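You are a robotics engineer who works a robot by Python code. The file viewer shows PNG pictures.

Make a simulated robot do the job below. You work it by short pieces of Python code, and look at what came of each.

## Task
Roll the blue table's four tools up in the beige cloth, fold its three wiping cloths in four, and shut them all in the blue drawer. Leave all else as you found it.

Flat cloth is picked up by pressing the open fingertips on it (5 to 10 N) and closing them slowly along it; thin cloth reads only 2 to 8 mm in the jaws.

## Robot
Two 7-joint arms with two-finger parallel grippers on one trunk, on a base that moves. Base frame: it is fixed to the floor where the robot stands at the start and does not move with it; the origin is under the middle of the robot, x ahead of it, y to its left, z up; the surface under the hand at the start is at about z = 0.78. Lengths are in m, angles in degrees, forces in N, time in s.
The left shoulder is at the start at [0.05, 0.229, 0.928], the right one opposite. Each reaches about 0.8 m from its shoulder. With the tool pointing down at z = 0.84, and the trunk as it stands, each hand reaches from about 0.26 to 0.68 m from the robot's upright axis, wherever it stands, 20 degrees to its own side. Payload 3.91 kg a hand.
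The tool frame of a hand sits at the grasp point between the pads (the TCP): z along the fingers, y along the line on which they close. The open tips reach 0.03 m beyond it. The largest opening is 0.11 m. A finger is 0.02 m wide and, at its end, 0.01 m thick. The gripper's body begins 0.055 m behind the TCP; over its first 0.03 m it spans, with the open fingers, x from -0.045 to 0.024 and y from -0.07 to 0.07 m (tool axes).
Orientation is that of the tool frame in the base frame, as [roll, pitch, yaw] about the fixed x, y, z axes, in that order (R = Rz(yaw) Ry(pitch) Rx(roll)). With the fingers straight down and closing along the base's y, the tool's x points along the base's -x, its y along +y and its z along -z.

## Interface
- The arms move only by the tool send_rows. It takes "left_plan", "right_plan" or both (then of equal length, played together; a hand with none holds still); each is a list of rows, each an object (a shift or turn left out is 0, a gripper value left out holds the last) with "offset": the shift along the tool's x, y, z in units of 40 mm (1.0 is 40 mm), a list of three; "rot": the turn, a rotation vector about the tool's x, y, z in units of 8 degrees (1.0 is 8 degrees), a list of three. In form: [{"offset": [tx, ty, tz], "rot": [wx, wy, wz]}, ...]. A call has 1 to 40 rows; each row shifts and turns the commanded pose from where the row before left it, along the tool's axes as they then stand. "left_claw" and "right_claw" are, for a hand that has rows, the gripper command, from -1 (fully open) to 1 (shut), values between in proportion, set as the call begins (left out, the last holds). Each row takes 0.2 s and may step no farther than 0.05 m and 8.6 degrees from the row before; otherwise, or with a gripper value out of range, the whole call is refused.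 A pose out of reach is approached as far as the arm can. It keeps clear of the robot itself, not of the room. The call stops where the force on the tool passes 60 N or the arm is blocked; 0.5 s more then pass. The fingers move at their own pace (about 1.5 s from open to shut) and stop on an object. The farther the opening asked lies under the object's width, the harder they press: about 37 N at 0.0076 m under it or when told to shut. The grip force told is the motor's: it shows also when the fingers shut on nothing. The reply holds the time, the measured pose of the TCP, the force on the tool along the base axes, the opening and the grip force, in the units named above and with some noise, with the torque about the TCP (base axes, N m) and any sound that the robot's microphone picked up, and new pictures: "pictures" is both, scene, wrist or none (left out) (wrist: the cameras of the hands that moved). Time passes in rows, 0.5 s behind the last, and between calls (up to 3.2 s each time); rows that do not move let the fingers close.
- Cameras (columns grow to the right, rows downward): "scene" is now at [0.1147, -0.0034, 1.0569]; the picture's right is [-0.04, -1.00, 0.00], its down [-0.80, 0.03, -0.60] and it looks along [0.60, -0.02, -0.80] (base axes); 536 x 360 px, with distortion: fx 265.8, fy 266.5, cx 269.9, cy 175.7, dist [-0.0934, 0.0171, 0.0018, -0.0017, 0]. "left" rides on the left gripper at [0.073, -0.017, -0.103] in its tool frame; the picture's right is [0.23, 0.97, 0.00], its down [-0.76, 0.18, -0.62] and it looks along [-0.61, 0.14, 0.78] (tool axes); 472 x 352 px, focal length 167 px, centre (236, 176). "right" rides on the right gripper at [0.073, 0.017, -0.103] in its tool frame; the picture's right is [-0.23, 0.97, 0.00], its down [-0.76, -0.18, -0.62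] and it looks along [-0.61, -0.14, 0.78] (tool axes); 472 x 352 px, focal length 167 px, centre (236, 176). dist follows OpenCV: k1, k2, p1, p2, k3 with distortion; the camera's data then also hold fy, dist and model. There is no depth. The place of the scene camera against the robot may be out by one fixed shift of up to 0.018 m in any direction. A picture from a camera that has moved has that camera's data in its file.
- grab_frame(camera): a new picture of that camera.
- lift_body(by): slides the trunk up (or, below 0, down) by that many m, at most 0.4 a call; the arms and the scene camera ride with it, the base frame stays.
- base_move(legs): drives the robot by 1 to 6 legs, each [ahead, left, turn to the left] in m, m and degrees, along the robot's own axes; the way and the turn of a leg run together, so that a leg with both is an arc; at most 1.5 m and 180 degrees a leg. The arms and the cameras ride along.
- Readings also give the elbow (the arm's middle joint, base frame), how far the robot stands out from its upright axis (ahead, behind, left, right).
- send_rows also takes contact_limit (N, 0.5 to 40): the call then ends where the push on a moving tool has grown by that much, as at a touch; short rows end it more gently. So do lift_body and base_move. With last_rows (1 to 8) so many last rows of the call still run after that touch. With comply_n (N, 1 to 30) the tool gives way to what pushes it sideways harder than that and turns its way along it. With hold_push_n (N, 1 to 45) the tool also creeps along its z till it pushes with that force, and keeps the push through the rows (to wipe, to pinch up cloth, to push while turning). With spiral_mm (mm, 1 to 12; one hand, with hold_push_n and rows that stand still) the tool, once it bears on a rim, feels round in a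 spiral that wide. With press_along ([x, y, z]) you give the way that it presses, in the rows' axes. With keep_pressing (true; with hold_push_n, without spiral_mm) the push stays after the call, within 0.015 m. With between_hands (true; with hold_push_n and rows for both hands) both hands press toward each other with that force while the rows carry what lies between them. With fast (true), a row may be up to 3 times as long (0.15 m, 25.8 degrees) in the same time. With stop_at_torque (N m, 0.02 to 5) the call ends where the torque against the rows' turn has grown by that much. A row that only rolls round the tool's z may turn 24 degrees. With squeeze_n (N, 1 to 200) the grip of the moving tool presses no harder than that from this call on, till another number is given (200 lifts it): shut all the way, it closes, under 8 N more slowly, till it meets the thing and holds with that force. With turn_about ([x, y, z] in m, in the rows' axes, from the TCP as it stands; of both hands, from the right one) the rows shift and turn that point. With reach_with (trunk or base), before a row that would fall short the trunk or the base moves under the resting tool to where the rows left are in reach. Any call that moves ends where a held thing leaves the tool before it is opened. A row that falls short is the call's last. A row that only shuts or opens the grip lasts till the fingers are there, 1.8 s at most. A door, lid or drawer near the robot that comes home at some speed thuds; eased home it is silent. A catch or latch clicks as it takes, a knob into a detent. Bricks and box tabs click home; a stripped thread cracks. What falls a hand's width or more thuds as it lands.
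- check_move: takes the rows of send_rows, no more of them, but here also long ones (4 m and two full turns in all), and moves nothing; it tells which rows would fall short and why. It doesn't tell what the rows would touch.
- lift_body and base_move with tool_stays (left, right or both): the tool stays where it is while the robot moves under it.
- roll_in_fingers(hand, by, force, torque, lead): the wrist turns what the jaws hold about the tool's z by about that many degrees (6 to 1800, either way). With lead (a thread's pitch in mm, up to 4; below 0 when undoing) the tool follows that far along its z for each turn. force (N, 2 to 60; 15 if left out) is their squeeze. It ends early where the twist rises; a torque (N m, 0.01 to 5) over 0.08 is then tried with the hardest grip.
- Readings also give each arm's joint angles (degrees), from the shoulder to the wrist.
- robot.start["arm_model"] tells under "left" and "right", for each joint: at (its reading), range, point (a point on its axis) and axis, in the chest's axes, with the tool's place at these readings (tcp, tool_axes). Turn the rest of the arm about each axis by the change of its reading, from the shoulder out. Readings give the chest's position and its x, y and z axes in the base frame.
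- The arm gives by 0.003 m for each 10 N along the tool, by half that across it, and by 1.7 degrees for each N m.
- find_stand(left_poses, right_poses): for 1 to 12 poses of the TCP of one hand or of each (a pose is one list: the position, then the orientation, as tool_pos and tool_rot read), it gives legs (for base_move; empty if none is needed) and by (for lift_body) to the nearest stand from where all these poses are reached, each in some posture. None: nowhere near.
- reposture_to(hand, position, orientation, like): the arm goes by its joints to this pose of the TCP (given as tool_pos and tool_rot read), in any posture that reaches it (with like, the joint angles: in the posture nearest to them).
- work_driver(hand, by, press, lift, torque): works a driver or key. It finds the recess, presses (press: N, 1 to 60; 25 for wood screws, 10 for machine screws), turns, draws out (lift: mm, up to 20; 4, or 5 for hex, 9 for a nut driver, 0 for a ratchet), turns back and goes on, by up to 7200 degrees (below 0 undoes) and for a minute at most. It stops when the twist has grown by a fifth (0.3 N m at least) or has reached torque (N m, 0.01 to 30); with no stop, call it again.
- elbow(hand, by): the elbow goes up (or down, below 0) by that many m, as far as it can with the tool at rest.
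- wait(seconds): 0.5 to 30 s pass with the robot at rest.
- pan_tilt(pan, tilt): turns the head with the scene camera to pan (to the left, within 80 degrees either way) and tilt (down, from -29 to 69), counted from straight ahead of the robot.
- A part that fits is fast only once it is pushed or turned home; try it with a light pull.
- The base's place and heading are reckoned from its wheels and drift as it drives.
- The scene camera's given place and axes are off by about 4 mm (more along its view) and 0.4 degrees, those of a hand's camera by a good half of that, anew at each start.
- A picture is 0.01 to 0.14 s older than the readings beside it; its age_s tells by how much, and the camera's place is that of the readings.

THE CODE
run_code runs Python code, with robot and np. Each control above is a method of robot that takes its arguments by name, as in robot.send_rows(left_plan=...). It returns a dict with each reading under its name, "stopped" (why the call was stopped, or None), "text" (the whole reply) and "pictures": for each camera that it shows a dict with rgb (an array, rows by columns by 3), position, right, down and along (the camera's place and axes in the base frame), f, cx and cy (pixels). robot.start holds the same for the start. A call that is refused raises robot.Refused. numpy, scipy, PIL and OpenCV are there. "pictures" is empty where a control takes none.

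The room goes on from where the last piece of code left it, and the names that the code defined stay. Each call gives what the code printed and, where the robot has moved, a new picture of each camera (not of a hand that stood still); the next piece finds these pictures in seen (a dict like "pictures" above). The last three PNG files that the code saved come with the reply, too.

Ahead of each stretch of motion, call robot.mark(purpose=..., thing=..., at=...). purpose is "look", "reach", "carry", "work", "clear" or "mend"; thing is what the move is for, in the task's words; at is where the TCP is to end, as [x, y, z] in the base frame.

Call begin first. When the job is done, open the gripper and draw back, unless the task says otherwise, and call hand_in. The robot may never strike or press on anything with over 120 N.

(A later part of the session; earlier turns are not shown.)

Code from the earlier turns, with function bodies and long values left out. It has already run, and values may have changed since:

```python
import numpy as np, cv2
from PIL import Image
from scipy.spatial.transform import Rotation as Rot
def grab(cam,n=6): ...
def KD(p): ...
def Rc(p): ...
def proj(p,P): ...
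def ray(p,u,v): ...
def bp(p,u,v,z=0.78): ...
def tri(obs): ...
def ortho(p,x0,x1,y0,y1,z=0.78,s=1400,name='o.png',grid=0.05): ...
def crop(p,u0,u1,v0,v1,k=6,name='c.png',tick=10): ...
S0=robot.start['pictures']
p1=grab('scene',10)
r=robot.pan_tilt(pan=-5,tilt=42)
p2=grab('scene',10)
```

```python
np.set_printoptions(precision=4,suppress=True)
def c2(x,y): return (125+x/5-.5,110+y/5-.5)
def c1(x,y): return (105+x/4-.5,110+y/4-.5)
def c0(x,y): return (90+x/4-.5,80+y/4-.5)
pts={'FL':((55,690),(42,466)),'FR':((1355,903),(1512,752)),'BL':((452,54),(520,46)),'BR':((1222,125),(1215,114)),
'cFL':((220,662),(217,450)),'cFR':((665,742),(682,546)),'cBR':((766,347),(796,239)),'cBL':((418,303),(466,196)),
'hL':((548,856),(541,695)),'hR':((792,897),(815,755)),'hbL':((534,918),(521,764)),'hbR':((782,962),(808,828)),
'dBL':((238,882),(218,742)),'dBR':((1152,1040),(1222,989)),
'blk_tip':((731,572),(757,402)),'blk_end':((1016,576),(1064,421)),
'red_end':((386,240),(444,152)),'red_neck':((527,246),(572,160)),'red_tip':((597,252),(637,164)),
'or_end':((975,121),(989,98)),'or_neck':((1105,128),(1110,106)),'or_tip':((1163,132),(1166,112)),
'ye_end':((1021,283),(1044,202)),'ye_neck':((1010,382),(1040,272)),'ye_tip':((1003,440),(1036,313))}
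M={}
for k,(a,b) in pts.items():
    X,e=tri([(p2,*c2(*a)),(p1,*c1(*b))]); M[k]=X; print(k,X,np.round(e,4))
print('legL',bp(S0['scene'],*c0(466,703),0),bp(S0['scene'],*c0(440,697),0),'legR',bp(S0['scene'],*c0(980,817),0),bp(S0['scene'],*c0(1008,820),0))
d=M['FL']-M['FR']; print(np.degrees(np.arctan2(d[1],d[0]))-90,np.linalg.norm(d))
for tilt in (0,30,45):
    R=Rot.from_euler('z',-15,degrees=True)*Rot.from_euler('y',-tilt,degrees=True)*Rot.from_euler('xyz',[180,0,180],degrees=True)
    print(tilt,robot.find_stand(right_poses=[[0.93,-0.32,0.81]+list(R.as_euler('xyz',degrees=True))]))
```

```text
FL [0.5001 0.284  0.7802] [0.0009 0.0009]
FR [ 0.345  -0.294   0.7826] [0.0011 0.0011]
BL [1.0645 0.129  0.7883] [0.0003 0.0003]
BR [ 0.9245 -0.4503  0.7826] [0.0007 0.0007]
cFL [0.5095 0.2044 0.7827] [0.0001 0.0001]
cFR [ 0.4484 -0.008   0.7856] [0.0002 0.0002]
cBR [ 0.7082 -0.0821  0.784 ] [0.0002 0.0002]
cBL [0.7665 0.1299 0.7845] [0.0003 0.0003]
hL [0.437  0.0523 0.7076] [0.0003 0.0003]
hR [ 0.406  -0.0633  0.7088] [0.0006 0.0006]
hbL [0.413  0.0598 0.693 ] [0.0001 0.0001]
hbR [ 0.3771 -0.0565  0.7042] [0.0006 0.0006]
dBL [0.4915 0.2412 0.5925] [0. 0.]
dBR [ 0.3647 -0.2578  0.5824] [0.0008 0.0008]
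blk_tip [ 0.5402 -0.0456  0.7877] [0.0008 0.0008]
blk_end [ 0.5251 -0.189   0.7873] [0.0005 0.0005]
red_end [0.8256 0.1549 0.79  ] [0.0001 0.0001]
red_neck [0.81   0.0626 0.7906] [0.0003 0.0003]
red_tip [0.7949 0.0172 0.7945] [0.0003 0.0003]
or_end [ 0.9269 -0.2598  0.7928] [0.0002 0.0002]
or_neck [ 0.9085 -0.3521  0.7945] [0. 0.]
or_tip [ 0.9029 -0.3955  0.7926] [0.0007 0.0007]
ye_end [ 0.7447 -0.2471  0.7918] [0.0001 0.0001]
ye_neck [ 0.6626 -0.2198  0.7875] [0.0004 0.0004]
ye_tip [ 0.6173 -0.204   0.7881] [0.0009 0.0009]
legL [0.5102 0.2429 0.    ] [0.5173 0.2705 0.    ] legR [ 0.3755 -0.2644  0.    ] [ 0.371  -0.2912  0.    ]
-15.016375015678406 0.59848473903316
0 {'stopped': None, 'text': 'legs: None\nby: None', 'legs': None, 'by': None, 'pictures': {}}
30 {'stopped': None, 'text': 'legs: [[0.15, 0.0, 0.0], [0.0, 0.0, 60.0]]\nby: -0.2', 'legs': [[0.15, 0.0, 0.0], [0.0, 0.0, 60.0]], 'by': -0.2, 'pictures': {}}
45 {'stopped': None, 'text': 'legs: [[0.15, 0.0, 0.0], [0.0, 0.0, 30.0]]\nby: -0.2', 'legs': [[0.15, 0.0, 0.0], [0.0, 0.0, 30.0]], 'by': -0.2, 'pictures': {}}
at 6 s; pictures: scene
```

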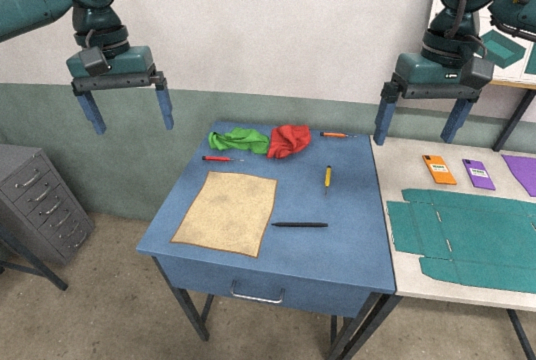

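```python
from scipy.spatial.transform import Slerp
from scipy.optimize import least_squares
ST=dict(r)
TF={'o':np.array([0.4225,-0.005,0.]),'a':-15.0}
ZT=0.782
def Rz(a): return Rot.from_euler('z',a,degrees=True)
def W(u,v=None,h=None):
    if v is None: u,v,h=u
    return TF['o']+Rz(TF['a']).apply([u,v,0])+np.array([0,0,ZT+h])
def T(P):
    q=Rz(-TF['a']).apply(np.array(P,float)-TF['o']); q[...,2]-=ZT; return q
R0=Rot.from_euler('xyz',[180,0,180],degrees=True)
def ORI(yaw=0,fwd=0,left=0):
    # table-frame orientation: yaw about z, then fingers lean forward (+u) by fwd, and toward +v by left
    return Rz(TF['a'])*Rot.from_rotvec(np.radians([left,-fwd,0]))*Rz(yaw)*R0
def pose(h): return np.array(ST[h+'_tool_pos']),Rot.from_euler('xyz',ST[h+'_tool_rot'],degrees=True)
def tipT(h):
    p,R=pose(h); return T(p+R.apply([0,0,.03]))
def P(u,v,h,yaw=0,fwd=0,left=0):
    R=ORI(yaw,fwd,left); return (W(u,v,h)-R.apply([0,0,.03]),R)
def dense(start,wps,blend=0.03,v=0.04,w=7.5):
    pts=[start]+list(wps); ps=[];rs=[]
    for (a,A),(b,B) in zip(pts[:-1],pts[1:]):
        n=max(np.linalg.norm(b-a)/v,np.degrees((A.inv()*B).magnitude())/w); m=max(2,int(np.ceil(n*20)))
        t=np.arange(m)/m; ps.append(a+np.outer(t,b-a)); rs.append(Slerp([0,1],Rot.concatenate([A,B]))(t).as_quat())
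    ps=np.vstack(ps+[pts[-1][0][None]]); q=np.vstack(rs+[pts[-1][1].as_quat()[None]])
    for i in range(1,len(q)):
        if q[i]@q[i-1]<0:q[i]*=-1
    k=int(blend/v*20)
    if k>0 and len(wps)>1:
        def sm(a):
            a=np.vstack([np.repeat(a[:1],2*k,0),a,np.repeat(a[-1:],2*k,0)]); ker=np.ones(2*k+1)/(2*k+1)
            return np.stack([np.convolve(a[:,j],ker,'valid') for j in range(a.shape[1])],1)
        ps=sm(ps);q=sm(q)
    R=Rot.from_quat(q)
    ds=np.maximum(np.linalg.norm(np.diff(ps,axis=0),axis=1)/v,np.degrees((R[:-1].inv()*R[1:]).magnitude())/w)+1e-7
    return ps,R,np.r_[0,np.cumsum(ds)]
def ease(n):
    w=np.ones(n)
    if n>=4: w[0]=.55;w[-1]=.45
    if n>=8: w[0]=.4;w[1]=.8;w[-1]=.3;w[-2]=.7
    return np.r_[0,np.cumsum(w)]/w.sum()
def nrows(L):
    n=1
    while np.diff(ease(n)).max()*L>1.0: n+=1
    return n
def torows(ps,Rs):
    return [{'offset':(Rs[i].inv().apply(ps[i+1]-ps[i])/.04).tolist(),'rot':(np.degrees((Rs[i].inv()*Rs[i+1]).as_rotvec())/8).tolist()} for i in range(len(ps)-1)]
def plan(left=None,right=None,v=0.04,w=7.5,blend=0.03,hold=0,pre=0,n=None):
    D={h:dense(pose(h),wp,blend,v,w) for h,wp in (('left',left),('right',right)) if wp is not None}
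    n=max([nrows(d[2][-1]) for d in D.values()]+[n or 1]); out={}
    for h,(ps,R,s) in D.items():
        t=np.clip(ease(n)*s[-1],0,s[-1]); pp=np.stack([np.interp(t,s,ps[:,j]) for j in range(3)],1)
        z={'offset':[0,0,0],'rot':[0,0,0]}
        out[h+'_plan']=[z]*pre+torows(pp,Slerp(s,R)(t))+[z]*hold
    return out
def upd(r,quiet=False,hands=('left','right')):
    for k in r:
        if k not in('pictures',): ST[k]=r[k]
    if not quiet:
        print('t',r.get('time'),'stopped:',r.get('stopped'))
        for h in hands:
            print(' ',h,'tip',tipT(h),'gap',ST[h+'_finger_gap'],'gf',ST[h+'_gripper_force'],'F',ST[h+'_ft_force'],'q',ST[h+'_joint angles'])
        known=('time','left_','right_','trunk','robot x','stands out','chest','head pan')
        ex=[l for l in r['text'].split('\n') if not l.startswith(known)]
        if ex: print('  ',ex)
    return r
def claw(gap): return float(np.clip(1-2*gap/0.11,-1,1))
def send(pl,lg=None,rg=None,quiet=False,**kw):
    if lg is not None: kw['left_claw']=claw(lg)
    if rg is not None: kw['right_claw']=claw(rg)
    n=len(next(iter(pl.values()))); hands=[k[:-5] for k in pl]
    for i in range(0,n,40):
        r=robot.send_rows(**{k:x[i:i+40] for k,x in pl.items()},**kw); upd(r,quiet,hands)
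        if r['stopped']: break
    return r
def go(left=None,right=None,lg=None,rg=None,v=0.04,w=7.5,blend=0.03,hold=0,pre=0,n=None,check=True,quiet=False,**kw):
    pl=plan(left,right,v,w,blend,hold,pre,n)
    if check:
        c=robot.check_move(**{k:x[:40] for k,x in pl.items()})
        if not okmove(c): raise RuntimeError('check: '+c['text'])
    return send(pl,lg,rg,quiet,**kw)
def chk(left=None,right=None,**kw):
    pl=plan(left,right,**kw); c=robot.check_move(**{k:x[:40] for k,x in pl.items()}); print(len(next(iter(pl.values()))),c['text']); return c
def mark(purpose,thing,at):
    robot.mark(purpose=purpose,thing=thing,at=[float(x) for x in (at[0] if isinstance(at,tuple) else at)])
AM=robot.start['arm_model']
def FK(h,q,allp=False):
    m=AM[h]; R=np.eye(3); t=np.zeros(3); pts=[]
    for i in range(7):
        a=np.array(m['axis'][i]);a=a/np.linalg.norm(a);p=np.array(m['point'][i]); pts.append(R@p+t)
        Ri=cv2.Rodrigues(a*np.radians(q[i]-m['at'][i]))[0]; t=R@(p-Ri@p)+t; R=R@Ri
    out=(R@np.array(m['tcp'])+t, R@np.array(m['tool_axes']).T)
    return out+(pts,) if allp else out
def IK(h,ps,base,zc,q0=None,mg=4):
    # base=(u,v,heading rel. table)
    B=Rz(TF['a']+base[2]); o=W(base[0],base[1],0); o[2]=zc
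    p=B.inv().apply(ps[0]-o); Rt=(B.inv()*ps[1]).as_matrix(); rg=np.array(AM[h]['range'])
    q0=np.clip(np.array(ST[h+'_joint angles'] if q0 is None else q0,float),rg[:,0]+mg+.1,rg[:,1]-mg-.1)
    def f(q):
        a,b=FK(h,q); return np.r_[(a-p)*1000,cv2.Rodrigues(Rt.T@b)[0].ravel()*300,(q-q0)*.01]
    s=least_squares(f,q0,bounds=(rg[:,0]+mg,rg[:,1]-mg)); return s.x.round(0),round(float(np.linalg.norm(s.fun[:6])),1)
for k in M: print(k,T(M[k]))
print(T([0,0,0]))
for hd in (30,45,60):
  for zc in (0.95,1.0,1.05):
    print(hd,zc,IK('right',P(0.556,-0.165,0.002,-86,10),(-0.25,0,hd),zc),IK('right',P(0.556,-0.165,0.002,-86,0),(-0.25,0,hd),zc))
c=chk(right=[(np.array([0.42,-0.25,1.1167]),Rz(-125)*R0)]); print(c)
```

```text
FL [ 0.0001  0.2992 -0.0018]
FR [-0.0001 -0.2992  0.0006]
BL [0.5854 0.2956 0.0063]
BR [ 0.6001 -0.3002  0.0006]
cFL [0.0299 0.2248 0.0007]
cFR [0.0258 0.0038 0.0036]
cBR [ 0.2959 -0.0005  0.002 ]
cBL [0.2974 0.2193 0.0025]
hL [-0.0008  0.0591 -0.0744]
hR [-0.0008 -0.0606 -0.0732]
hbL [-0.0259  0.0602 -0.089 ]
hbR [-0.0305 -0.0615 -0.0778]
dBL [ 0.0029  0.2557 -0.1895]
dBR [ 0.0096 -0.2591 -0.1996]
blk_tip [ 0.1242 -0.0087  0.0057]
blk_end [ 0.1467 -0.1512  0.0053]
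red_end [0.348  0.2588 0.008 ]
red_neck [0.3568 0.1656 0.0086]
red_tip [0.354  0.1178 0.0125]
or_end [ 0.5531 -0.1156  0.0108]
or_neck [ 0.5592 -0.2095  0.0125]
or_tip [ 0.5651 -0.2529  0.0106]
ye_end [ 0.3739 -0.1504  0.0098]
ye_neck [ 0.2875 -0.1453  0.0055]
ye_tip [ 0.2397 -0.1417  0.0061]
[-0.4094 -0.1045 -0.782 ]
30 0.95 (array([  97.,   33., -106.,    8.,  -78.,   84.,  -89.]), 0.6) (array([  97.,   33., -105.,    8.,  -78.,   91.,  -90.]), 33.0)
30 1.0 (array([  92.,   36., -105.,   15.,  -78.,   78.,  -86.]), 0.0) (array([  91.,   33., -105.,    8.,  -76.,   86.,  -90.]), 31.1)
30 1.05 (array([  86.,   33., -103.,    8.,  -76.,   74.,  -89.]), 0.5) (array([  86.,   33., -107.,    8.,  -72.,   81.,  -90.]), 32.5)
45 0.95 (array([ 110.,   71., -111.,   48.,  -88.,   83.,  -73.]), 0.0) (array([  99.,   52., -107.,    8.,  -79.,   94.,  -94.]), 0.8)
45 1.0 (array([ 103.,   72., -110.,   49.,  -85.,   77.,  -73.]), 0.0) (array([  94.,   56., -106.,   15.,  -77.,   89.,  -90.]), 0.0)
45 1.05 (array([  91.,   72., -104.,   48.,  -85.,   71.,  -73.]), 0.0) (array([  85.,   52., -101.,    8.,  -75.,   85.,  -94.]), 0.2)
60 0.95 (array([ 121.,   97., -102.,   57., -107.,   94.,  -76.]), 0.0) (array([ 120.,   86., -109.,   36.,  -98.,   98.,  -85.]), 0.0)
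60 1.0 (array([ 120.,   99., -111.,   58., -102.,   85.,  -75.]), 0.0) (array([ 114.,   87., -115.,   38.,  -88.,   90.,  -84.]), 0.0)
60 1.05 (array([ 110.,   98., -115.,   57.,  -93.,   74.,  -74.]), 0.0) (array([ 104.,   86., -122.,   36.,  -75.,   80.,  -85.]), 0.0)
19 every row is in reach
{'stopped': None, 'text': 'every row is in reach', 'every row is in reach': '', 'pictures': {}}
at 6 s; pictures: scene
```

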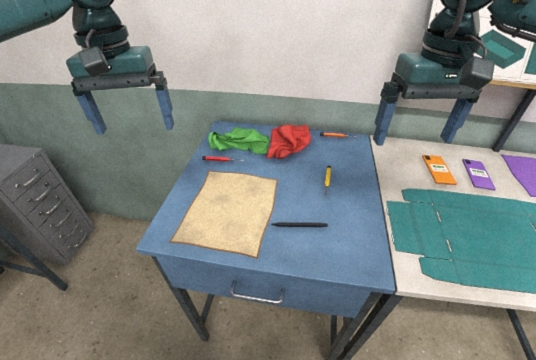

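```python
def okmove(c): return c['text'].startswith('every row is in reach')
tgt=(np.array([0.40,-0.25,1.1167]),Rz(-128)*R0)
mark("reach","orange screwdriver",tgt)
go(right=[tgt],rg=0.045,w=8.4)
pR3=grab('right',6)
crop(pR3,0,472,0,352,3,'c.png',tick=20)
print(ST['text'])
```

```text
t 10.3 stopped: None
  right tip [ 0.0411 -0.2424  0.3051] gap 0.0446 gf 0.0 F [0.2, -0.1, -0.2] q [124.5, 56.8, -107.5, 112.4, -68.7, 94.1, 1.6]
   ["right joints allow a turn about the tool's z of: [180.0, -170.0]"]
time: 10.3
left_tool_pos: [0.5469, 0.1874, 1.1122]
left_tool_rot: [-179.6, 0.2, -179.8]
left_ft_force: [0.2, -0.1, -0.1]
left_wrist_torque: [0.02, 0.03, -0.01]
left_finger_gap: 0.1102
left_gripper_force: 0.0
left_joint angles: [106.4, 31.5, -94.0, 73.5, 102.3, -97.9, 42.6]
left_elbow: [0.3139, 0.3739, 1.255]
right_tool_pos: [0.3995, -0.2497, 1.1171]
right_tool_rot: [179.9, 0.1, 51.9]
right_ft_force: [0.2, -0.1, -0.2]
right_wrist_torque: [0.01, 0.02, 0.0]
right_finger_gap: 0.0446
right_gripper_force: 0.0
right_joint angles: [124.5, 56.8, -107.5, 112.4, -68.7, 94.1, 1.6]
right_elbow: [0.207, -0.4779, 1.2788]
right joints allow a turn about the tool's z of: [180.0, -170.0]
trunk travel left (down, up): [-0.398, 0.105]
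robot x, y, heading: [0.0009, -0.0005, 0.2]
stands out: [0.59, 0.3, 0.44, 0.55]
chest position: [-0.0001, -0.0001, 1.1784]
chest axes: [[1.0, 0.0, 0.0], [0.0, 1.0, 0.0], [0.0, 0.0, 1.0]]
head pan, tilt: [-5.0, 42.0]
at 10 s; pictures: scene, right, c.png
```

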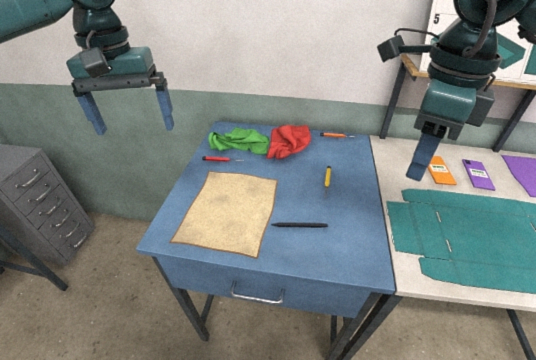

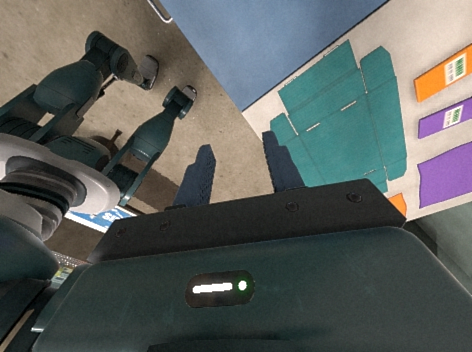

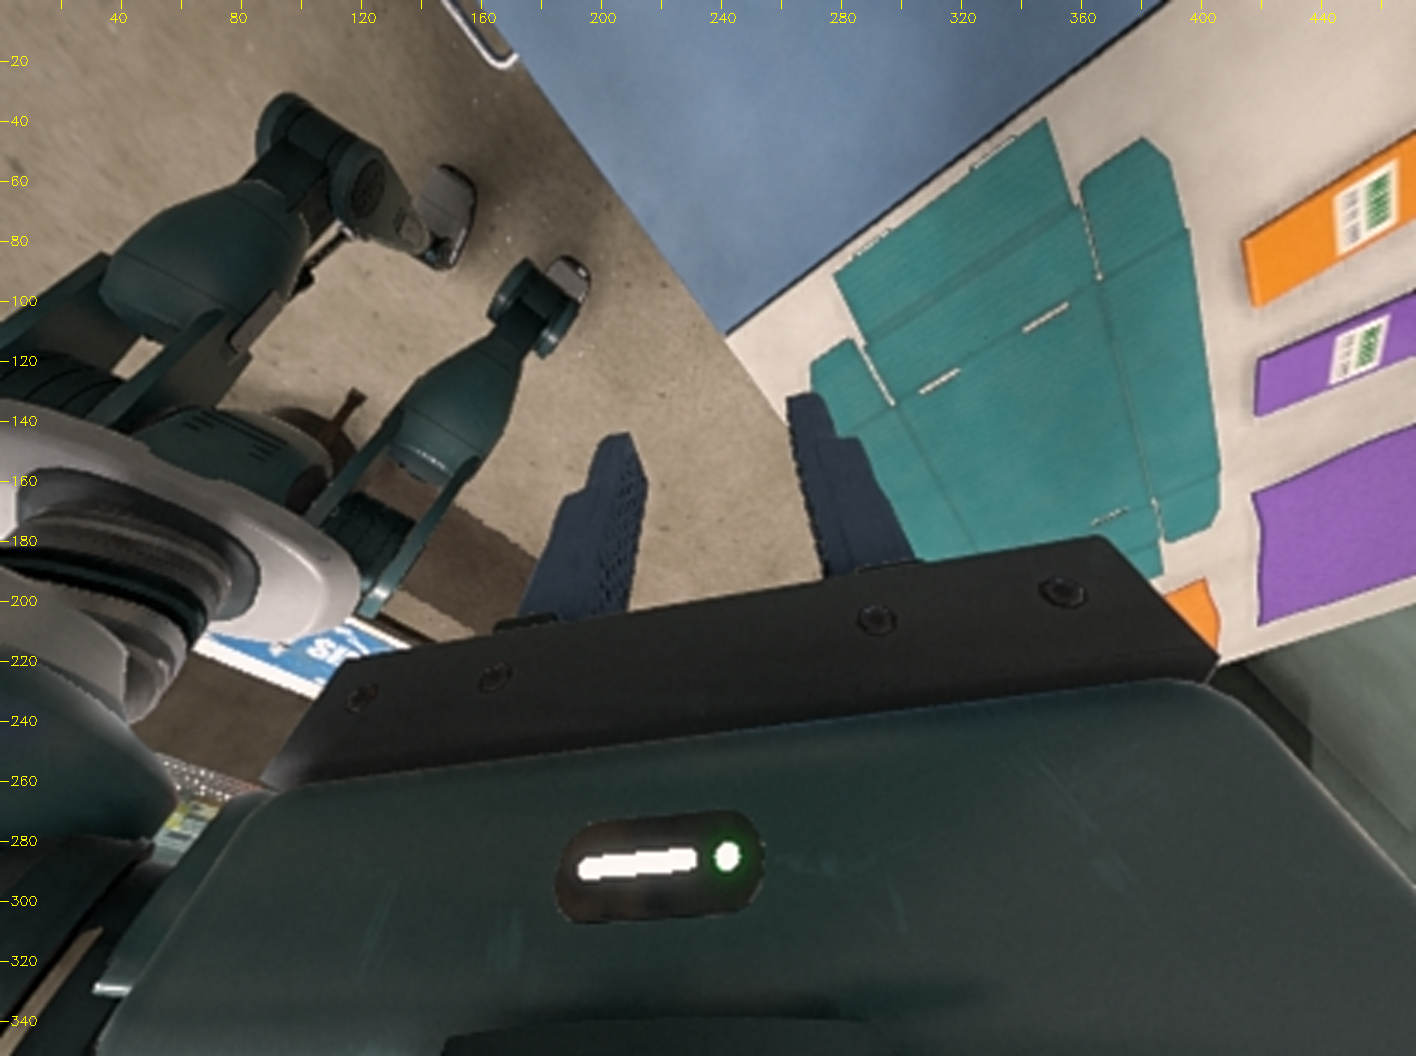

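```python
def sym(p,a,b):
    da=ray(p,a[0]/3,a[1]/3);db=ray(p,b[0]/3,b[1]/3);o=p['position'];m=np.array([1,-1,1.])
    A=np.stack([da,-db*m],1);t=np.linalg.lstsq(A,o*m-o,rcond=None)[0]
    return o+t[0]*da,o+t[1]*db
print('toe',sym(pR3,(452,168),(575,257)))
print('knee',sym(pR3,(290,98),(535,262)))
print('thigh top',sym(pR3,(125,315),(418,478)))
print('hip',sym(pR3,(60,385),(370,525)))
for z in (0.85,0.9,0.95,1.0): print(z,bp(pR3,358/3,590/3,z),bp(pR3,200/3,470/3,z),bp(pR3,20/3,405/3,z))
print(T(bp(pR3,502/3,66/3,0.70)),T(bp(pR3,460/3,15/3,0.70)))
for u in (0.5,0.55):
  for yaw in(-86,):
    ps=P(u,-0.165,0.002,yaw,10); print(robot.find_stand(right_poses=[list(ps[0])+list(ps[1].as_euler('xyz',degrees=True))])['text'])
```

```text
toe (array([0.1243, 0.1225, 0.1008]), array([ 0.1352, -0.1228,  0.0977]))
knee (array([0.2257, 0.1231, 0.5871]), array([ 0.2413, -0.1238,  0.5818]))
thigh top (array([0.008, 0.139, 0.725]), array([ 0.0023, -0.1392,  0.7304]))
hip (array([-0.031 ,  0.128 ,  0.7998]), array([-0.0282, -0.1281,  0.7966]))
0.85 [-0.0648 -0.1533  0.85  ] [ 0.0047 -0.0052  0.85  ] [-0.0133  0.1132  0.85  ]
0.9 [ 0.0058 -0.1599  0.9   ] [ 0.0659 -0.0317  0.9   ] [0.0504 0.0706 0.9   ]
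0.95 [ 0.0764 -0.1664  0.95  ] [ 0.1271 -0.0583  0.95  ] [0.114  0.0281 0.95  ]
1.0 [ 0.147 -0.173  1.   ] [ 0.1883 -0.0848  1.    ] [ 0.1776 -0.0144  1.    ]
[-0.0192 -0.0589 -0.082 ] [-0.0219 -0.0228 -0.082 ]
legs: [[0.15, 0.0, 0.0], [0.0, 0.0, 60.0]]
by: -0.2
legs: [[0.15, 0.0, 0.0], [0.0, 0.0, 60.0]]
by: -0.2
at 10 s; pictures: scene
```

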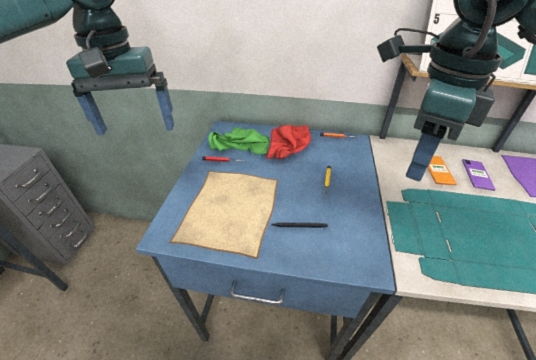

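```python
def baseT():
    x,y,hd=ST['robot x, y, heading']; q=T([x,y,ZT]); return np.array([q[0],q[1],hd-TF['a']])
def legto(u,v,hd):
    b=baseT(); d=Rz(-b[2]).apply([u-b[0],v-b[1],0])[:2]; th=np.radians(hd-b[2])
    if abs(th)>1e-3:
        V=np.array([[np.sin(th),-(1-np.cos(th))],[1-np.cos(th),np.sin(th)]])/th; d=np.linalg.solve(V,d)
    return [float(d[0]),float(d[1]),float(hd-b[2])]
mark("reach","orange screwdriver",W(0.2,-0.1,0.17))
upd(robot.lift_body(by=-0.16))
lg=legto(-0.25,-0.09,45); print(lg)
r=upd(robot.base_move(legs=[lg])); print(baseT(),ST['chest position'],ST['stands out'])
r=upd(robot.pan_tilt(pan=-45,tilt=42),True)
p3=grab('scene',8)
def orthoT(p,u0,u1,v0,v1,h=0.0,s=1600,name='o.png',grid=0.05,pts=None):
    H=int((u1-u0)*s);Wd=int((v1-v0)*s)
    U,V=np.meshgrid(u1-np.arange(H)/s,v1-np.arange(Wd)/s,indexing='ij')
    Pw=TF['o']+Rz(TF['a']).apply(np.stack([U.ravel(),V.ravel(),np.zeros(U.size)],1))+[0,0,ZT+h]
    uv=proj(p,Pw).astype(np.float32)
    im=cv2.remap(p['rgb'],uv[:,0].reshape(H,Wd),uv[:,1].reshape(H,Wd),cv2.INTER_CUBIC)
    if grid:
        ov=im.copy(); us=np.arange(np.ceil(u0/grid-1e-6)*grid,u1,grid); vs=np.arange(np.ceil(v0/grid-1e-6)*grid,v1,grid)
        for x in us: rr=int(round((u1-x)*s)); cv2.line(ov,(0,rr),(Wd,rr),(255,255,255),1)
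        for y in vs: c=int(round((v1-y)*s)); cv2.line(ov,(c,0),(c,H),(255,255,255),1)
        im=cv2.addWeighted(ov,0.25,im,0.75,0)
        for x in us: cv2.putText(im,'%.2f'%x,(2,int(round((u1-x)*s))-2),0,0.45,(255,255,0),1)
        for y in vs: cv2.putText(im,'%.2f'%y,(int(round((v1-y)*s))+2,12),0,0.45,(255,255,0),1)
    for q in (pts if pts is not None else []): cv2.drawMarker(im,(int((v1-q[1])*s),int((u1-q[0])*s)),(255,0,255),0,10,1)
    if name: Image.fromarray(im).save(name)
    return im
orthoT(p3,-0.05,0.65,-0.35,0.35);
```

```text
t 12.7 stopped: None
  left tip [0.0703 0.2178 0.1409] gap 0.1102 gf 0.0 F [0.1, -0.1, 0.0] q [106.6, 31.5, -94.0, 73.4, 102.4, -98.0, 42.6]
  right tip [ 0.0412 -0.2425  0.1459] gap 0.0446 gf 0.1 F [-0.3, -0.4, -0.2] q [125.2, 56.7, -108.1, 112.3, -68.4, 94.0, 1.2]
[0.1460882223073835, -0.06741658196975432, 29.8]
t 14.9 stopped: None
  left tip [-0.0117  0.4346  0.1406] gap 0.1102 gf 0.0 F [0.1, 0.0, -0.1] q [106.5, 31.5, -94.0, 73.4, 102.4, -98.0, 42.6]
  right tip [0.2034 0.0266 0.1448] gap 0.0446 gf 0.1 F [0.2, 0.1, 0.1] q [125.1, 56.7, -108.2, 112.2, -68.5, 93.9, 1.2]
[-0.2525 -0.0907 46.4   ] [0.1544, -0.0266, 1.0176] [0.59, 0.3, 0.44, 0.55]
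at 16 s; pictures: scene, right, left, o.png
```

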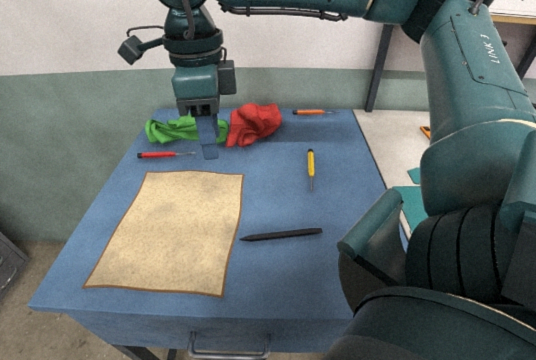

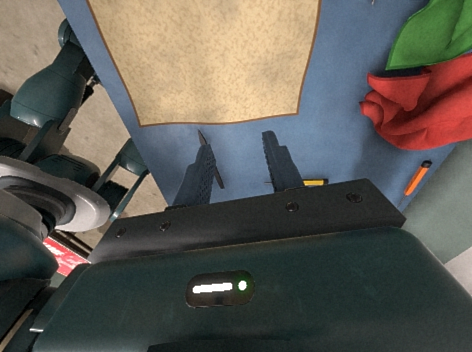

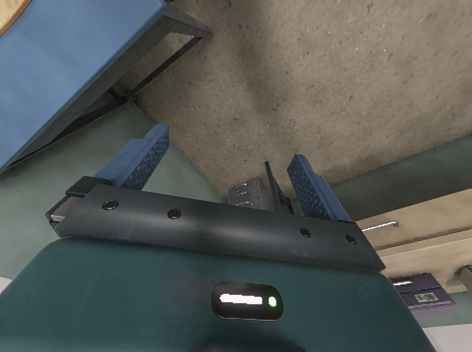

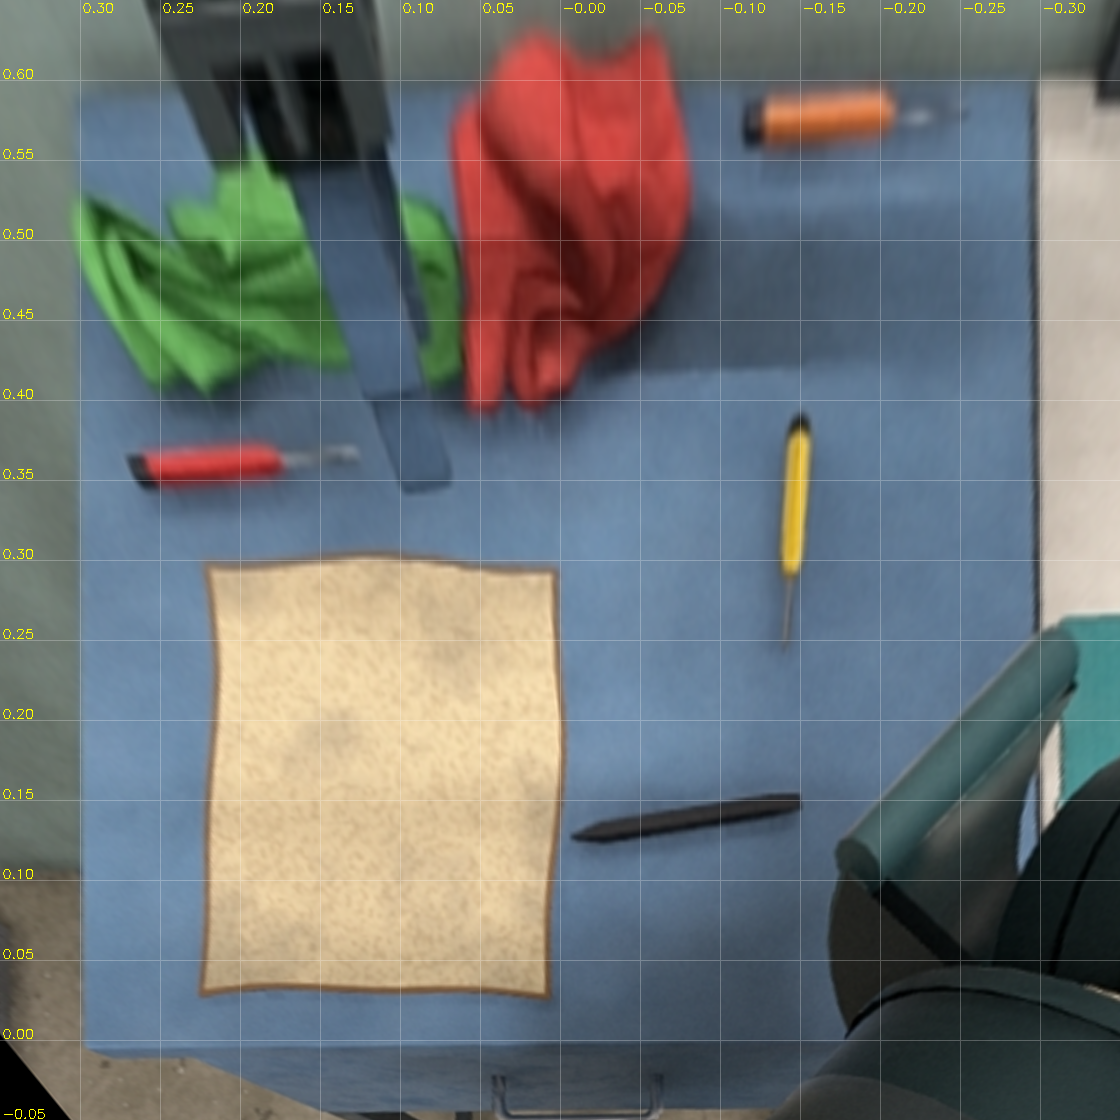

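```python
print('wall-floor',T(bp(p2,*c2(0,541),0)),T(bp(p2,*c2(120,555),0)),T(bp(p1,100,232,0)))
# paint line
for p,uv in ((p1,(330,92.5)),(p2,(330,101)),(p3,(300,69))):
    col=p['rgb'][:,uv[0]].astype(float).mean(1); g=np.diff(col); a=int(uv[1])-8; k=a+np.argmin(g[a:a+16]); vv=k+.5
    d=Rz(-TF['a']).apply(ray(p,uv[0],vv)); o=T(p['position'])
    print(vv,[(u,round(o[2]+(u-o[0])/d[0]*d[2],3)) for u in (0.60,0.62,0.64,0.66,0.68)])
pR=grab('right',6)
orthoT(pR,0.0,0.65,-0.3,0.3,h=0.007);
```

```text
wall-floor [ 0.6003  1.0345 -0.782 ] [ 0.6097  0.8648 -0.782 ] [ 0.6087  1.2619 -0.782 ]
93.5 [(0.6, np.float64(0.122)), (0.62, np.float64(0.118)), (0.64, np.float64(0.114)), (0.66, np.float64(0.109)), (0.68, np.float64(0.105))]
99.5 [(0.6, np.float64(0.126)), (0.62, np.float64(0.116)), (0.64, np.float64(0.107)), (0.66, np.float64(0.097)), (0.68, np.float64(0.088))]
67.5 [(0.6, np.float64(0.123)), (0.62, np.float64(0.116)), (0.64, np.float64(0.108)), (0.66, np.float64(0.101)), (0.68, np.float64(0.094))]
at 16 s; pictures: o.png
```

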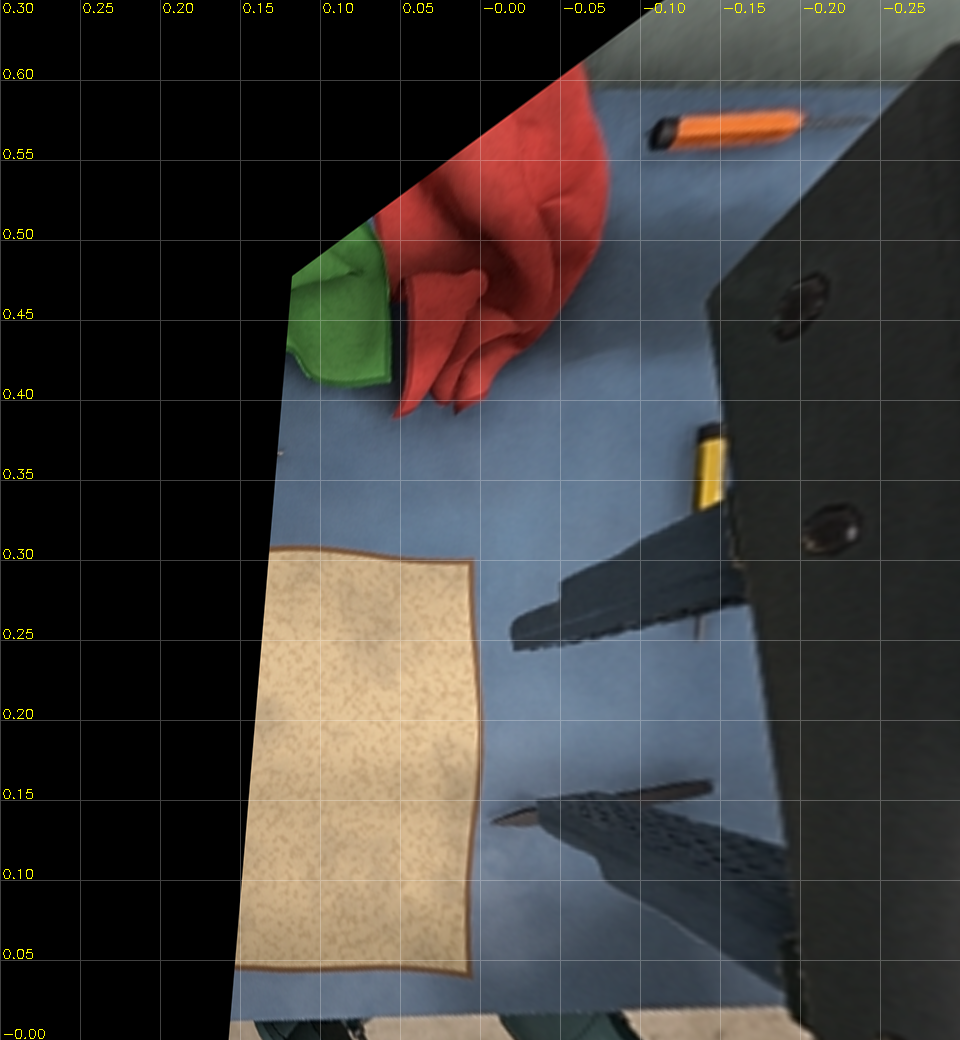

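```python
def toolray(p,h,u,v):
    pos,R=pose(h); return R.inv().apply(p['position']-pos),R.inv().apply(ray(p,u,v))
for nm,(a,b) in {'railL':(345,660),'railR':(1100,537),'railL2':(262,780),'railR2':(1220,658),'bodyR':(1230,695),'bodyR2':(1415,885),'bodyL':(225,815),'bodyL2':(100,1040)}.items():
    o,d=toolray(pR,'right',a/3,b/3); print(nm,[ (o+d*(x-o[0])/d[0]).round(3) for x in (0.024,0.03)])
for nm,(a,b) in {'tipL_in':(630,433),'tipL_out':(600,437),'tipR_in':(788,397),'tipR_out':(818,393)}.items():
    o,d=toolray(pR,'right',a/3,b/3); print(nm,o+d*(0.03-o[2])/d[2])
crop(p3,150,260,0,170,6,'c.png')
crop(pR,340,472,100,230,7,'c2.png')
```

```text
railL [array([ 0.024, -0.052, -0.055]), array([ 0.03 , -0.044, -0.061])]
railR [array([ 0.024,  0.055, -0.055]), array([ 0.03 ,  0.05 , -0.061])]
railL2 [array([ 0.024, -0.053, -0.074]), array([ 0.03 , -0.044, -0.077])]
railR2 [array([ 0.024,  0.055, -0.074]), array([ 0.03 ,  0.05 , -0.077])]
bodyR [array([ 0.024,  0.053, -0.077]), array([ 0.03 ,  0.049, -0.08 ])]
bodyR2 [array([ 0.024,  0.054, -0.092]), array([ 0.03 ,  0.049, -0.093])]
bodyL [array([ 0.024, -0.055, -0.078]), array([ 0.03 , -0.046, -0.081])]
bodyL2 [array([ 0.024, -0.051, -0.097]), array([ 0.03 , -0.043, -0.097])]
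tipL_in [ 0.0104 -0.0217  0.03  ]
tipL_out [ 0.0112 -0.0308  0.03  ]
tipR_in [0.011  0.0251 0.03  ]
tipR_out [0.0102 0.0335 0.03  ]
at 16 s; pictures: c.png, c2.png
```

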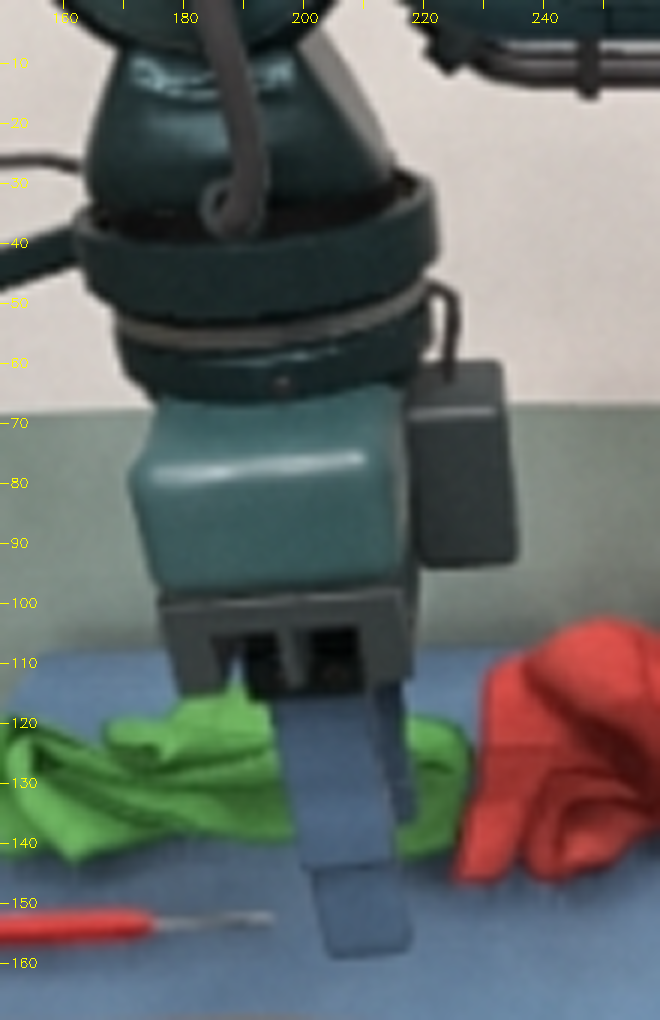

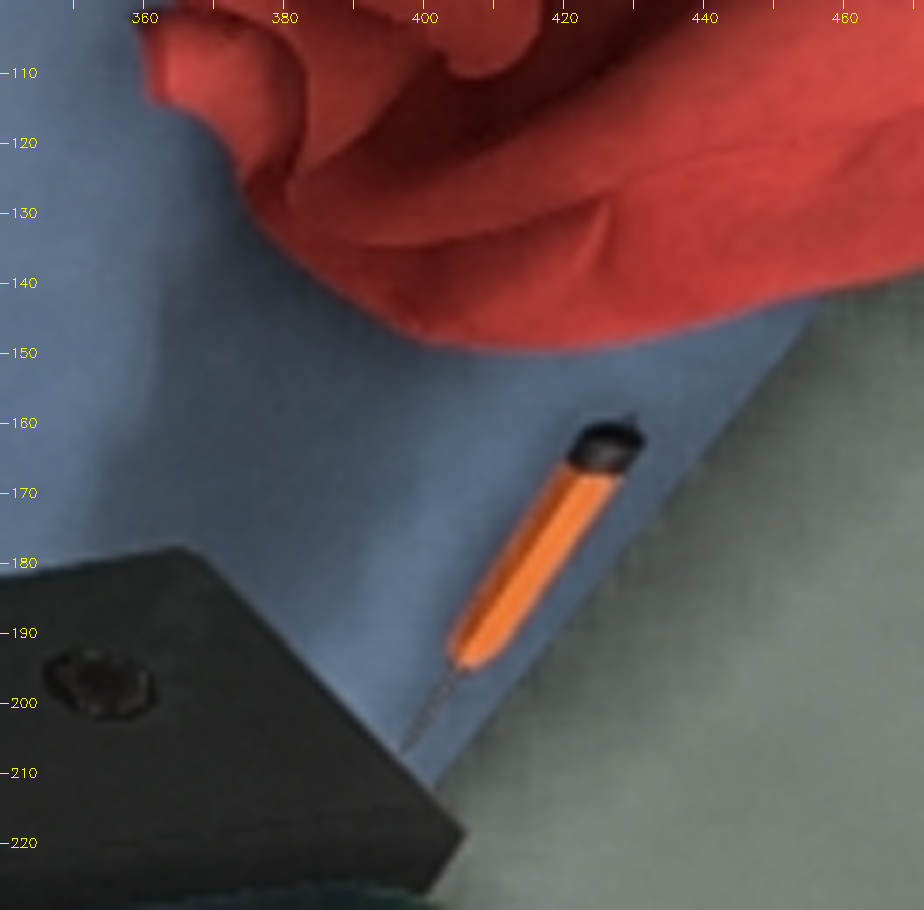

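```python
tg=P(0.545,-0.16,0.05,-86,12)
mark("reach","orange screwdriver",P(0.562,-0.16,0.002,-86,12))
go(right=[P(0.47,-0.15,0.13,-86,10),tg],rg=0.032)
pRb=grab('right',6)
crop(pRb,130,350,40,230,6,'c.png')
orthoT(pRb,0.45,0.65,-0.3,-0.05,h=0.007,s=4000,grid=0.01*2);
print(ST['chest position'])
```

```text
t 19.3 stopped: None
  right tip [ 0.5447 -0.1599  0.05  ] gap 0.0317 gf 0.1 F [-0.3, -0.2, -0.3] q [110.3, 67.5, -116.8, 57.0, -86.1, 77.6, -59.3]
   ["right joints allow a turn about the tool's z of: [230.0, -110.0]"]
[0.1546, -0.0266, 1.0176]
at 19 s; pictures: scene, right, c.png, o.png
```

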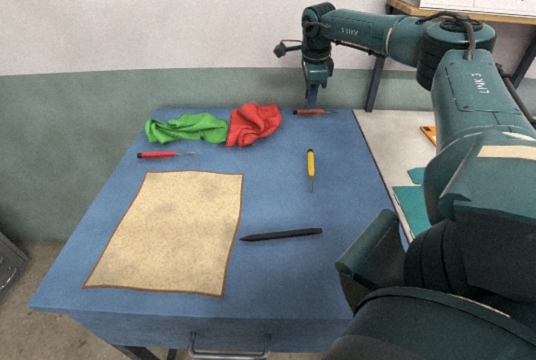

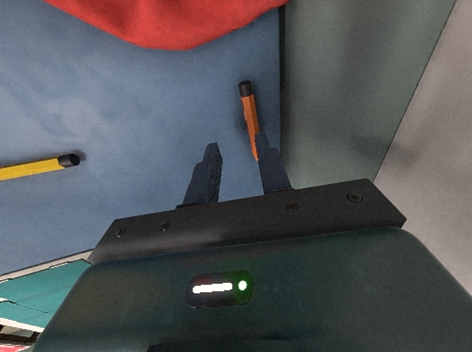

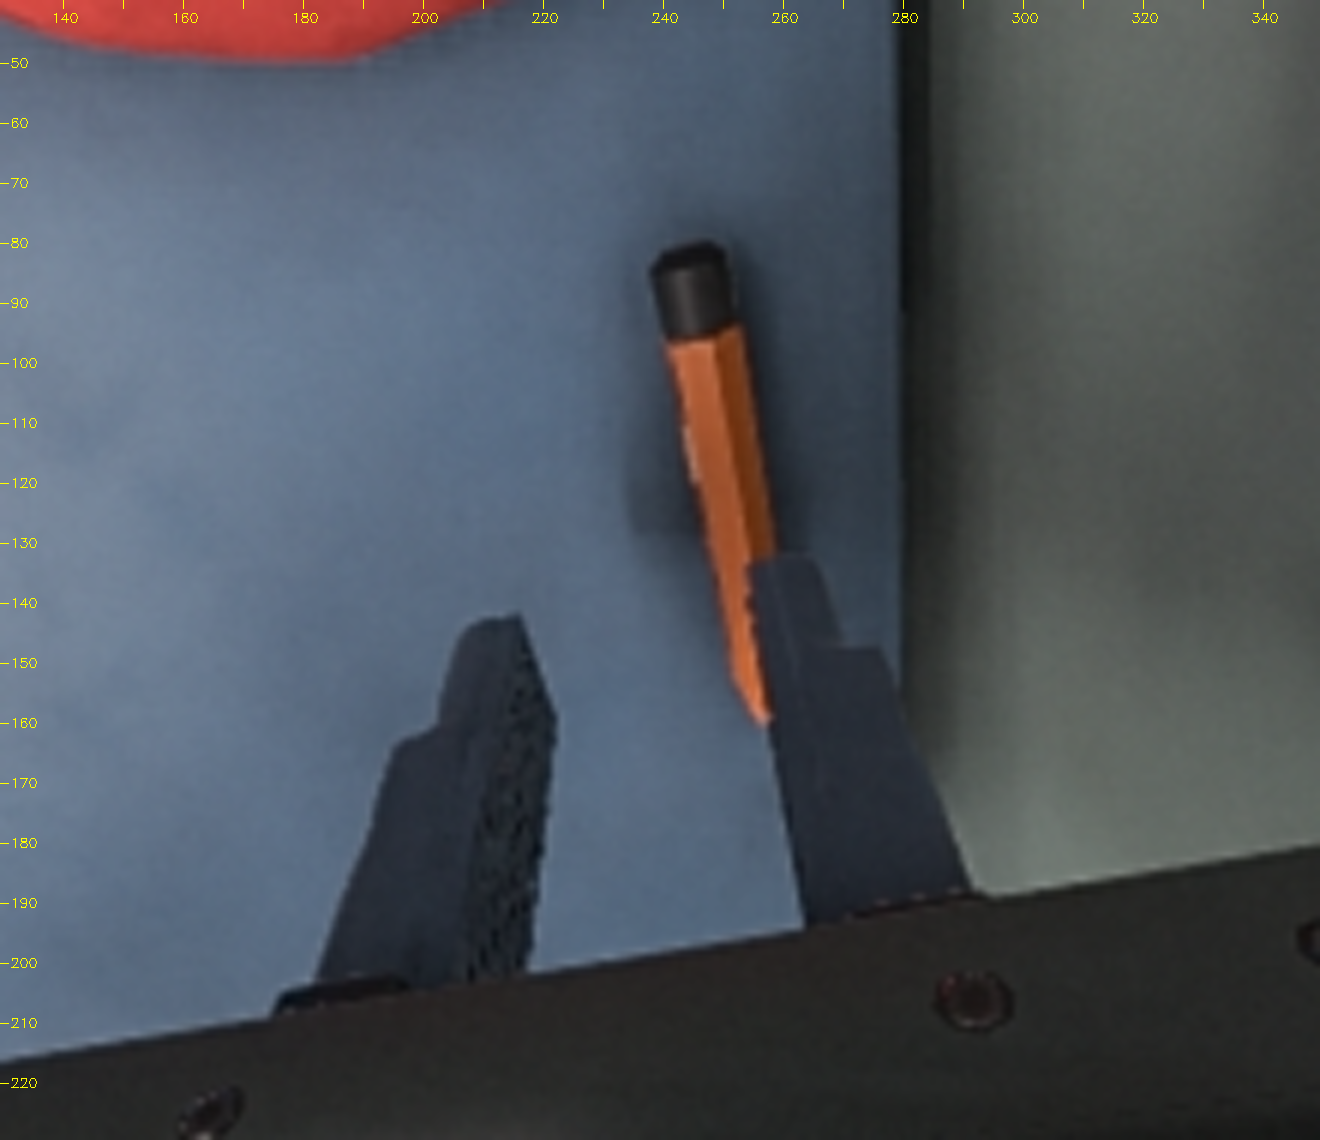

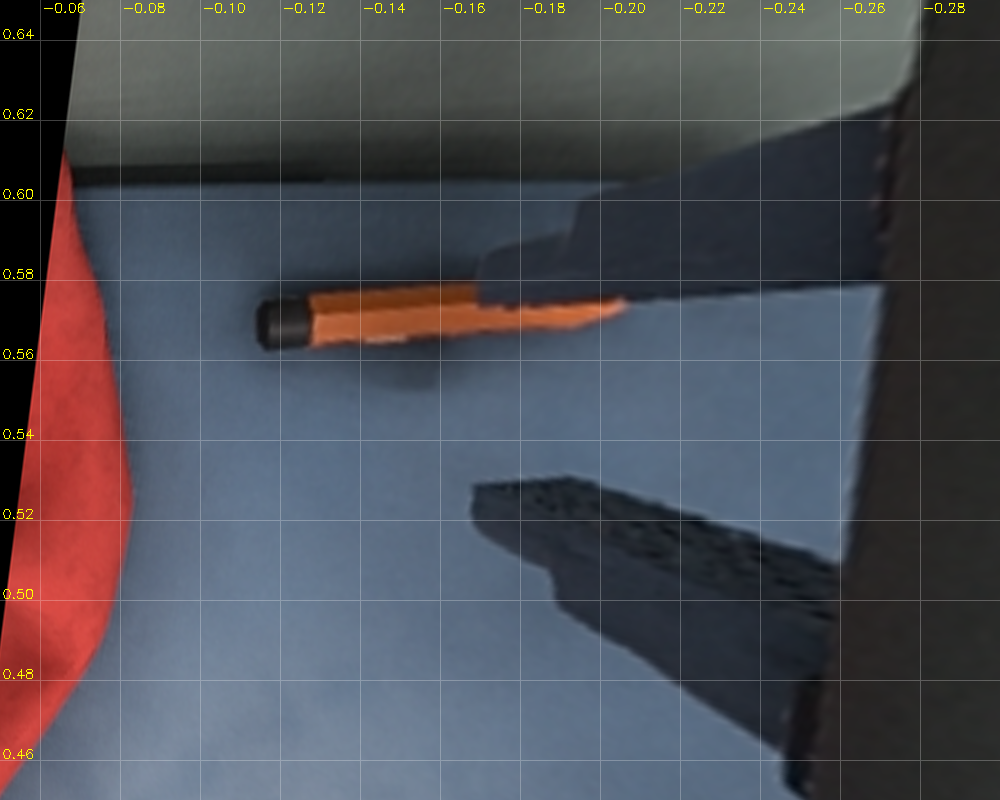

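```python
X,e=tri([(pR,426,163),(pRb,244.5,87)]); print(T(X),e)
go(right=[P(0.569,-0.162,0.035,-86.5,13),P(0.5705,-0.162,0.018,-86.5,13)],rg=0.027,blend=0.008,v=0.02)
r=go(right=[P(0.5705,-0.162,-0.006,-86.5,13)],v=0.003,contact_limit=3)
print(r['text'][:300])
```

```text
[ 0.5708 -0.1186  0.0021] [np.float64(0.0022055987797602737), np.float64(0.0022055987797602954)]
t 20.5 stopped: None
  right tip [ 0.5711 -0.162   0.0181] gap 0.0266 gf 0.0 F [0.0, 0.0, 0.2] q [102.5, 62.7, -115.8, 46.0, -81.9, 72.1, -64.7]
   ["right joints allow a turn about the tool's z of: [230.0, -100.0]"]
t 22.5 stopped: stopped in row 8 (right hand): the force on the tool changed by as much as was asked; the commanded pose now lies on the row's line, as far along as the tool got
  right tip [ 0.5698 -0.162   0.0049] gap 0.0266 gf 0.1 F [0.0, 0.4, 0.5] q [100.7, 62.9, -115.6, 46.4, -81.7, 70.6, -64.3]
   ["right joints allow a turn about the tool's z of: [230.0, -100.0]", "stopped in row 8 (right hand): the force on the tool changed by as much as was asked; the commanded pose now lies on the row's line, as far along as the tool got"]
time: 22.5
left_tool_pos: [0.5235, 0.4181, 0.9526]
left_tool_rot: [-179.6, 0.2, -148.4]
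left_ft_force: [0.2, 0.0, -0.1]
left_wrist_torque: [0.0, 0.03, 0.0]
left_finger_gap: 0.1102
left_gripper_force: 0.1
left_joint angles: [106.5, 31.5, -94.0, 73.4, 102.4, -98.0, 42.6]
left_elbow: [0.2281, 0.4559, 1
at 23 s; pictures: scene, right
```

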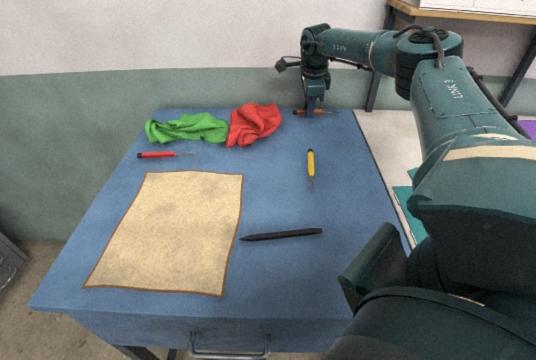

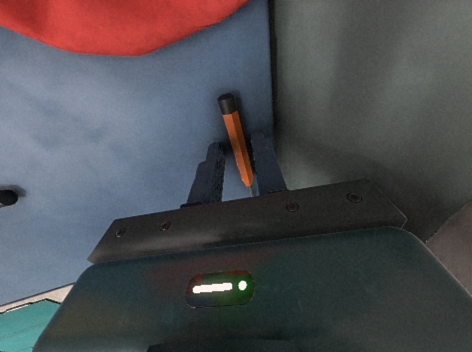

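```python
go(right=[P(0.570,-0.162,0.0036,-86.5,13)],rg=0.0,n=4,hold=2,squeeze_n=18)
mark("carry","orange screwdriver",P(0.10,0.13,0.003,-90))
go(right=[P(0.555,-0.162,0.035,-86.5,12)],v=0.02)
```

```text
t 24.5 stopped: None
  right tip [ 0.5699 -0.1631  0.0043] gap 0.0126 gf 16.9 F [-0.1, -0.6, 2.4] q [100.6, 63.1, -115.5, 46.5, -81.8, 70.4, -64.2]
   ["right joints allow a turn about the tool's z of: [230.0, -100.0]"]
t 25.3 stopped: None
  right tip [ 0.555  -0.1619  0.0347] gap 0.0126 gf 16.9 F [0.4, -0.5, 0.0] q [106.4, 66.0, -115.4, 53.2, -85.4, 75.3, -60.3]
   ["right joints allow a turn about the tool's z of: [230.0, -110.0]"]
at 25 s; pictures: scene, right
```

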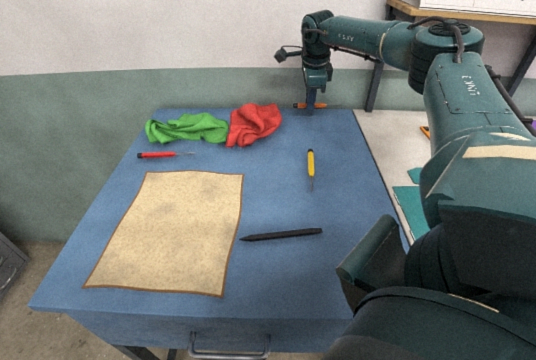

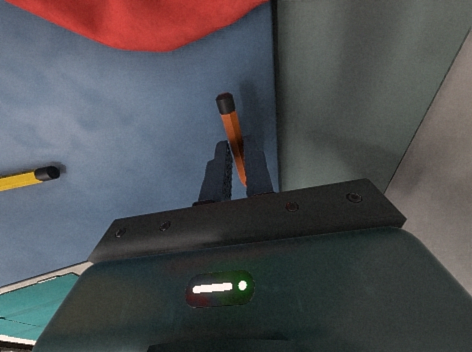

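```python
_grab=grab
def grab(cam,n=6):
    p=_grab(cam,n); p['poses']={h:pose(h) for h in('left','right')}; p['gaps']={h:ST[h+'_finger_gap'] for h in('left','right')}; return p
go(right=[P(0.47,-0.155,0.075,-88,6),P(0.30,-0.02,0.085,-90,0),P(0.105,0.133,0.06,-90,0),P(0.094,0.135,0.025,-90,0)],v=0.045,blend=0.03)
pRc=grab('right',6)
orthoT(pRc,-0.02,0.33,-0.05,0.3,h=0.002,s=3000,grid=0.02);
```

```text
t 28.9 stopped: None
  right tip [0.0927 0.1337 0.0269] gap 0.0126 gf 17.1 F [0.1, -0.2, -0.2] q [109.1, 31.4, -109.9, 111.7, -77.9, 75.2, 32.2]
   ["right joints allow a turn about the tool's z of: [160.0, -200.0]"]
at 29 s; pictures: scene, right, o.png
```

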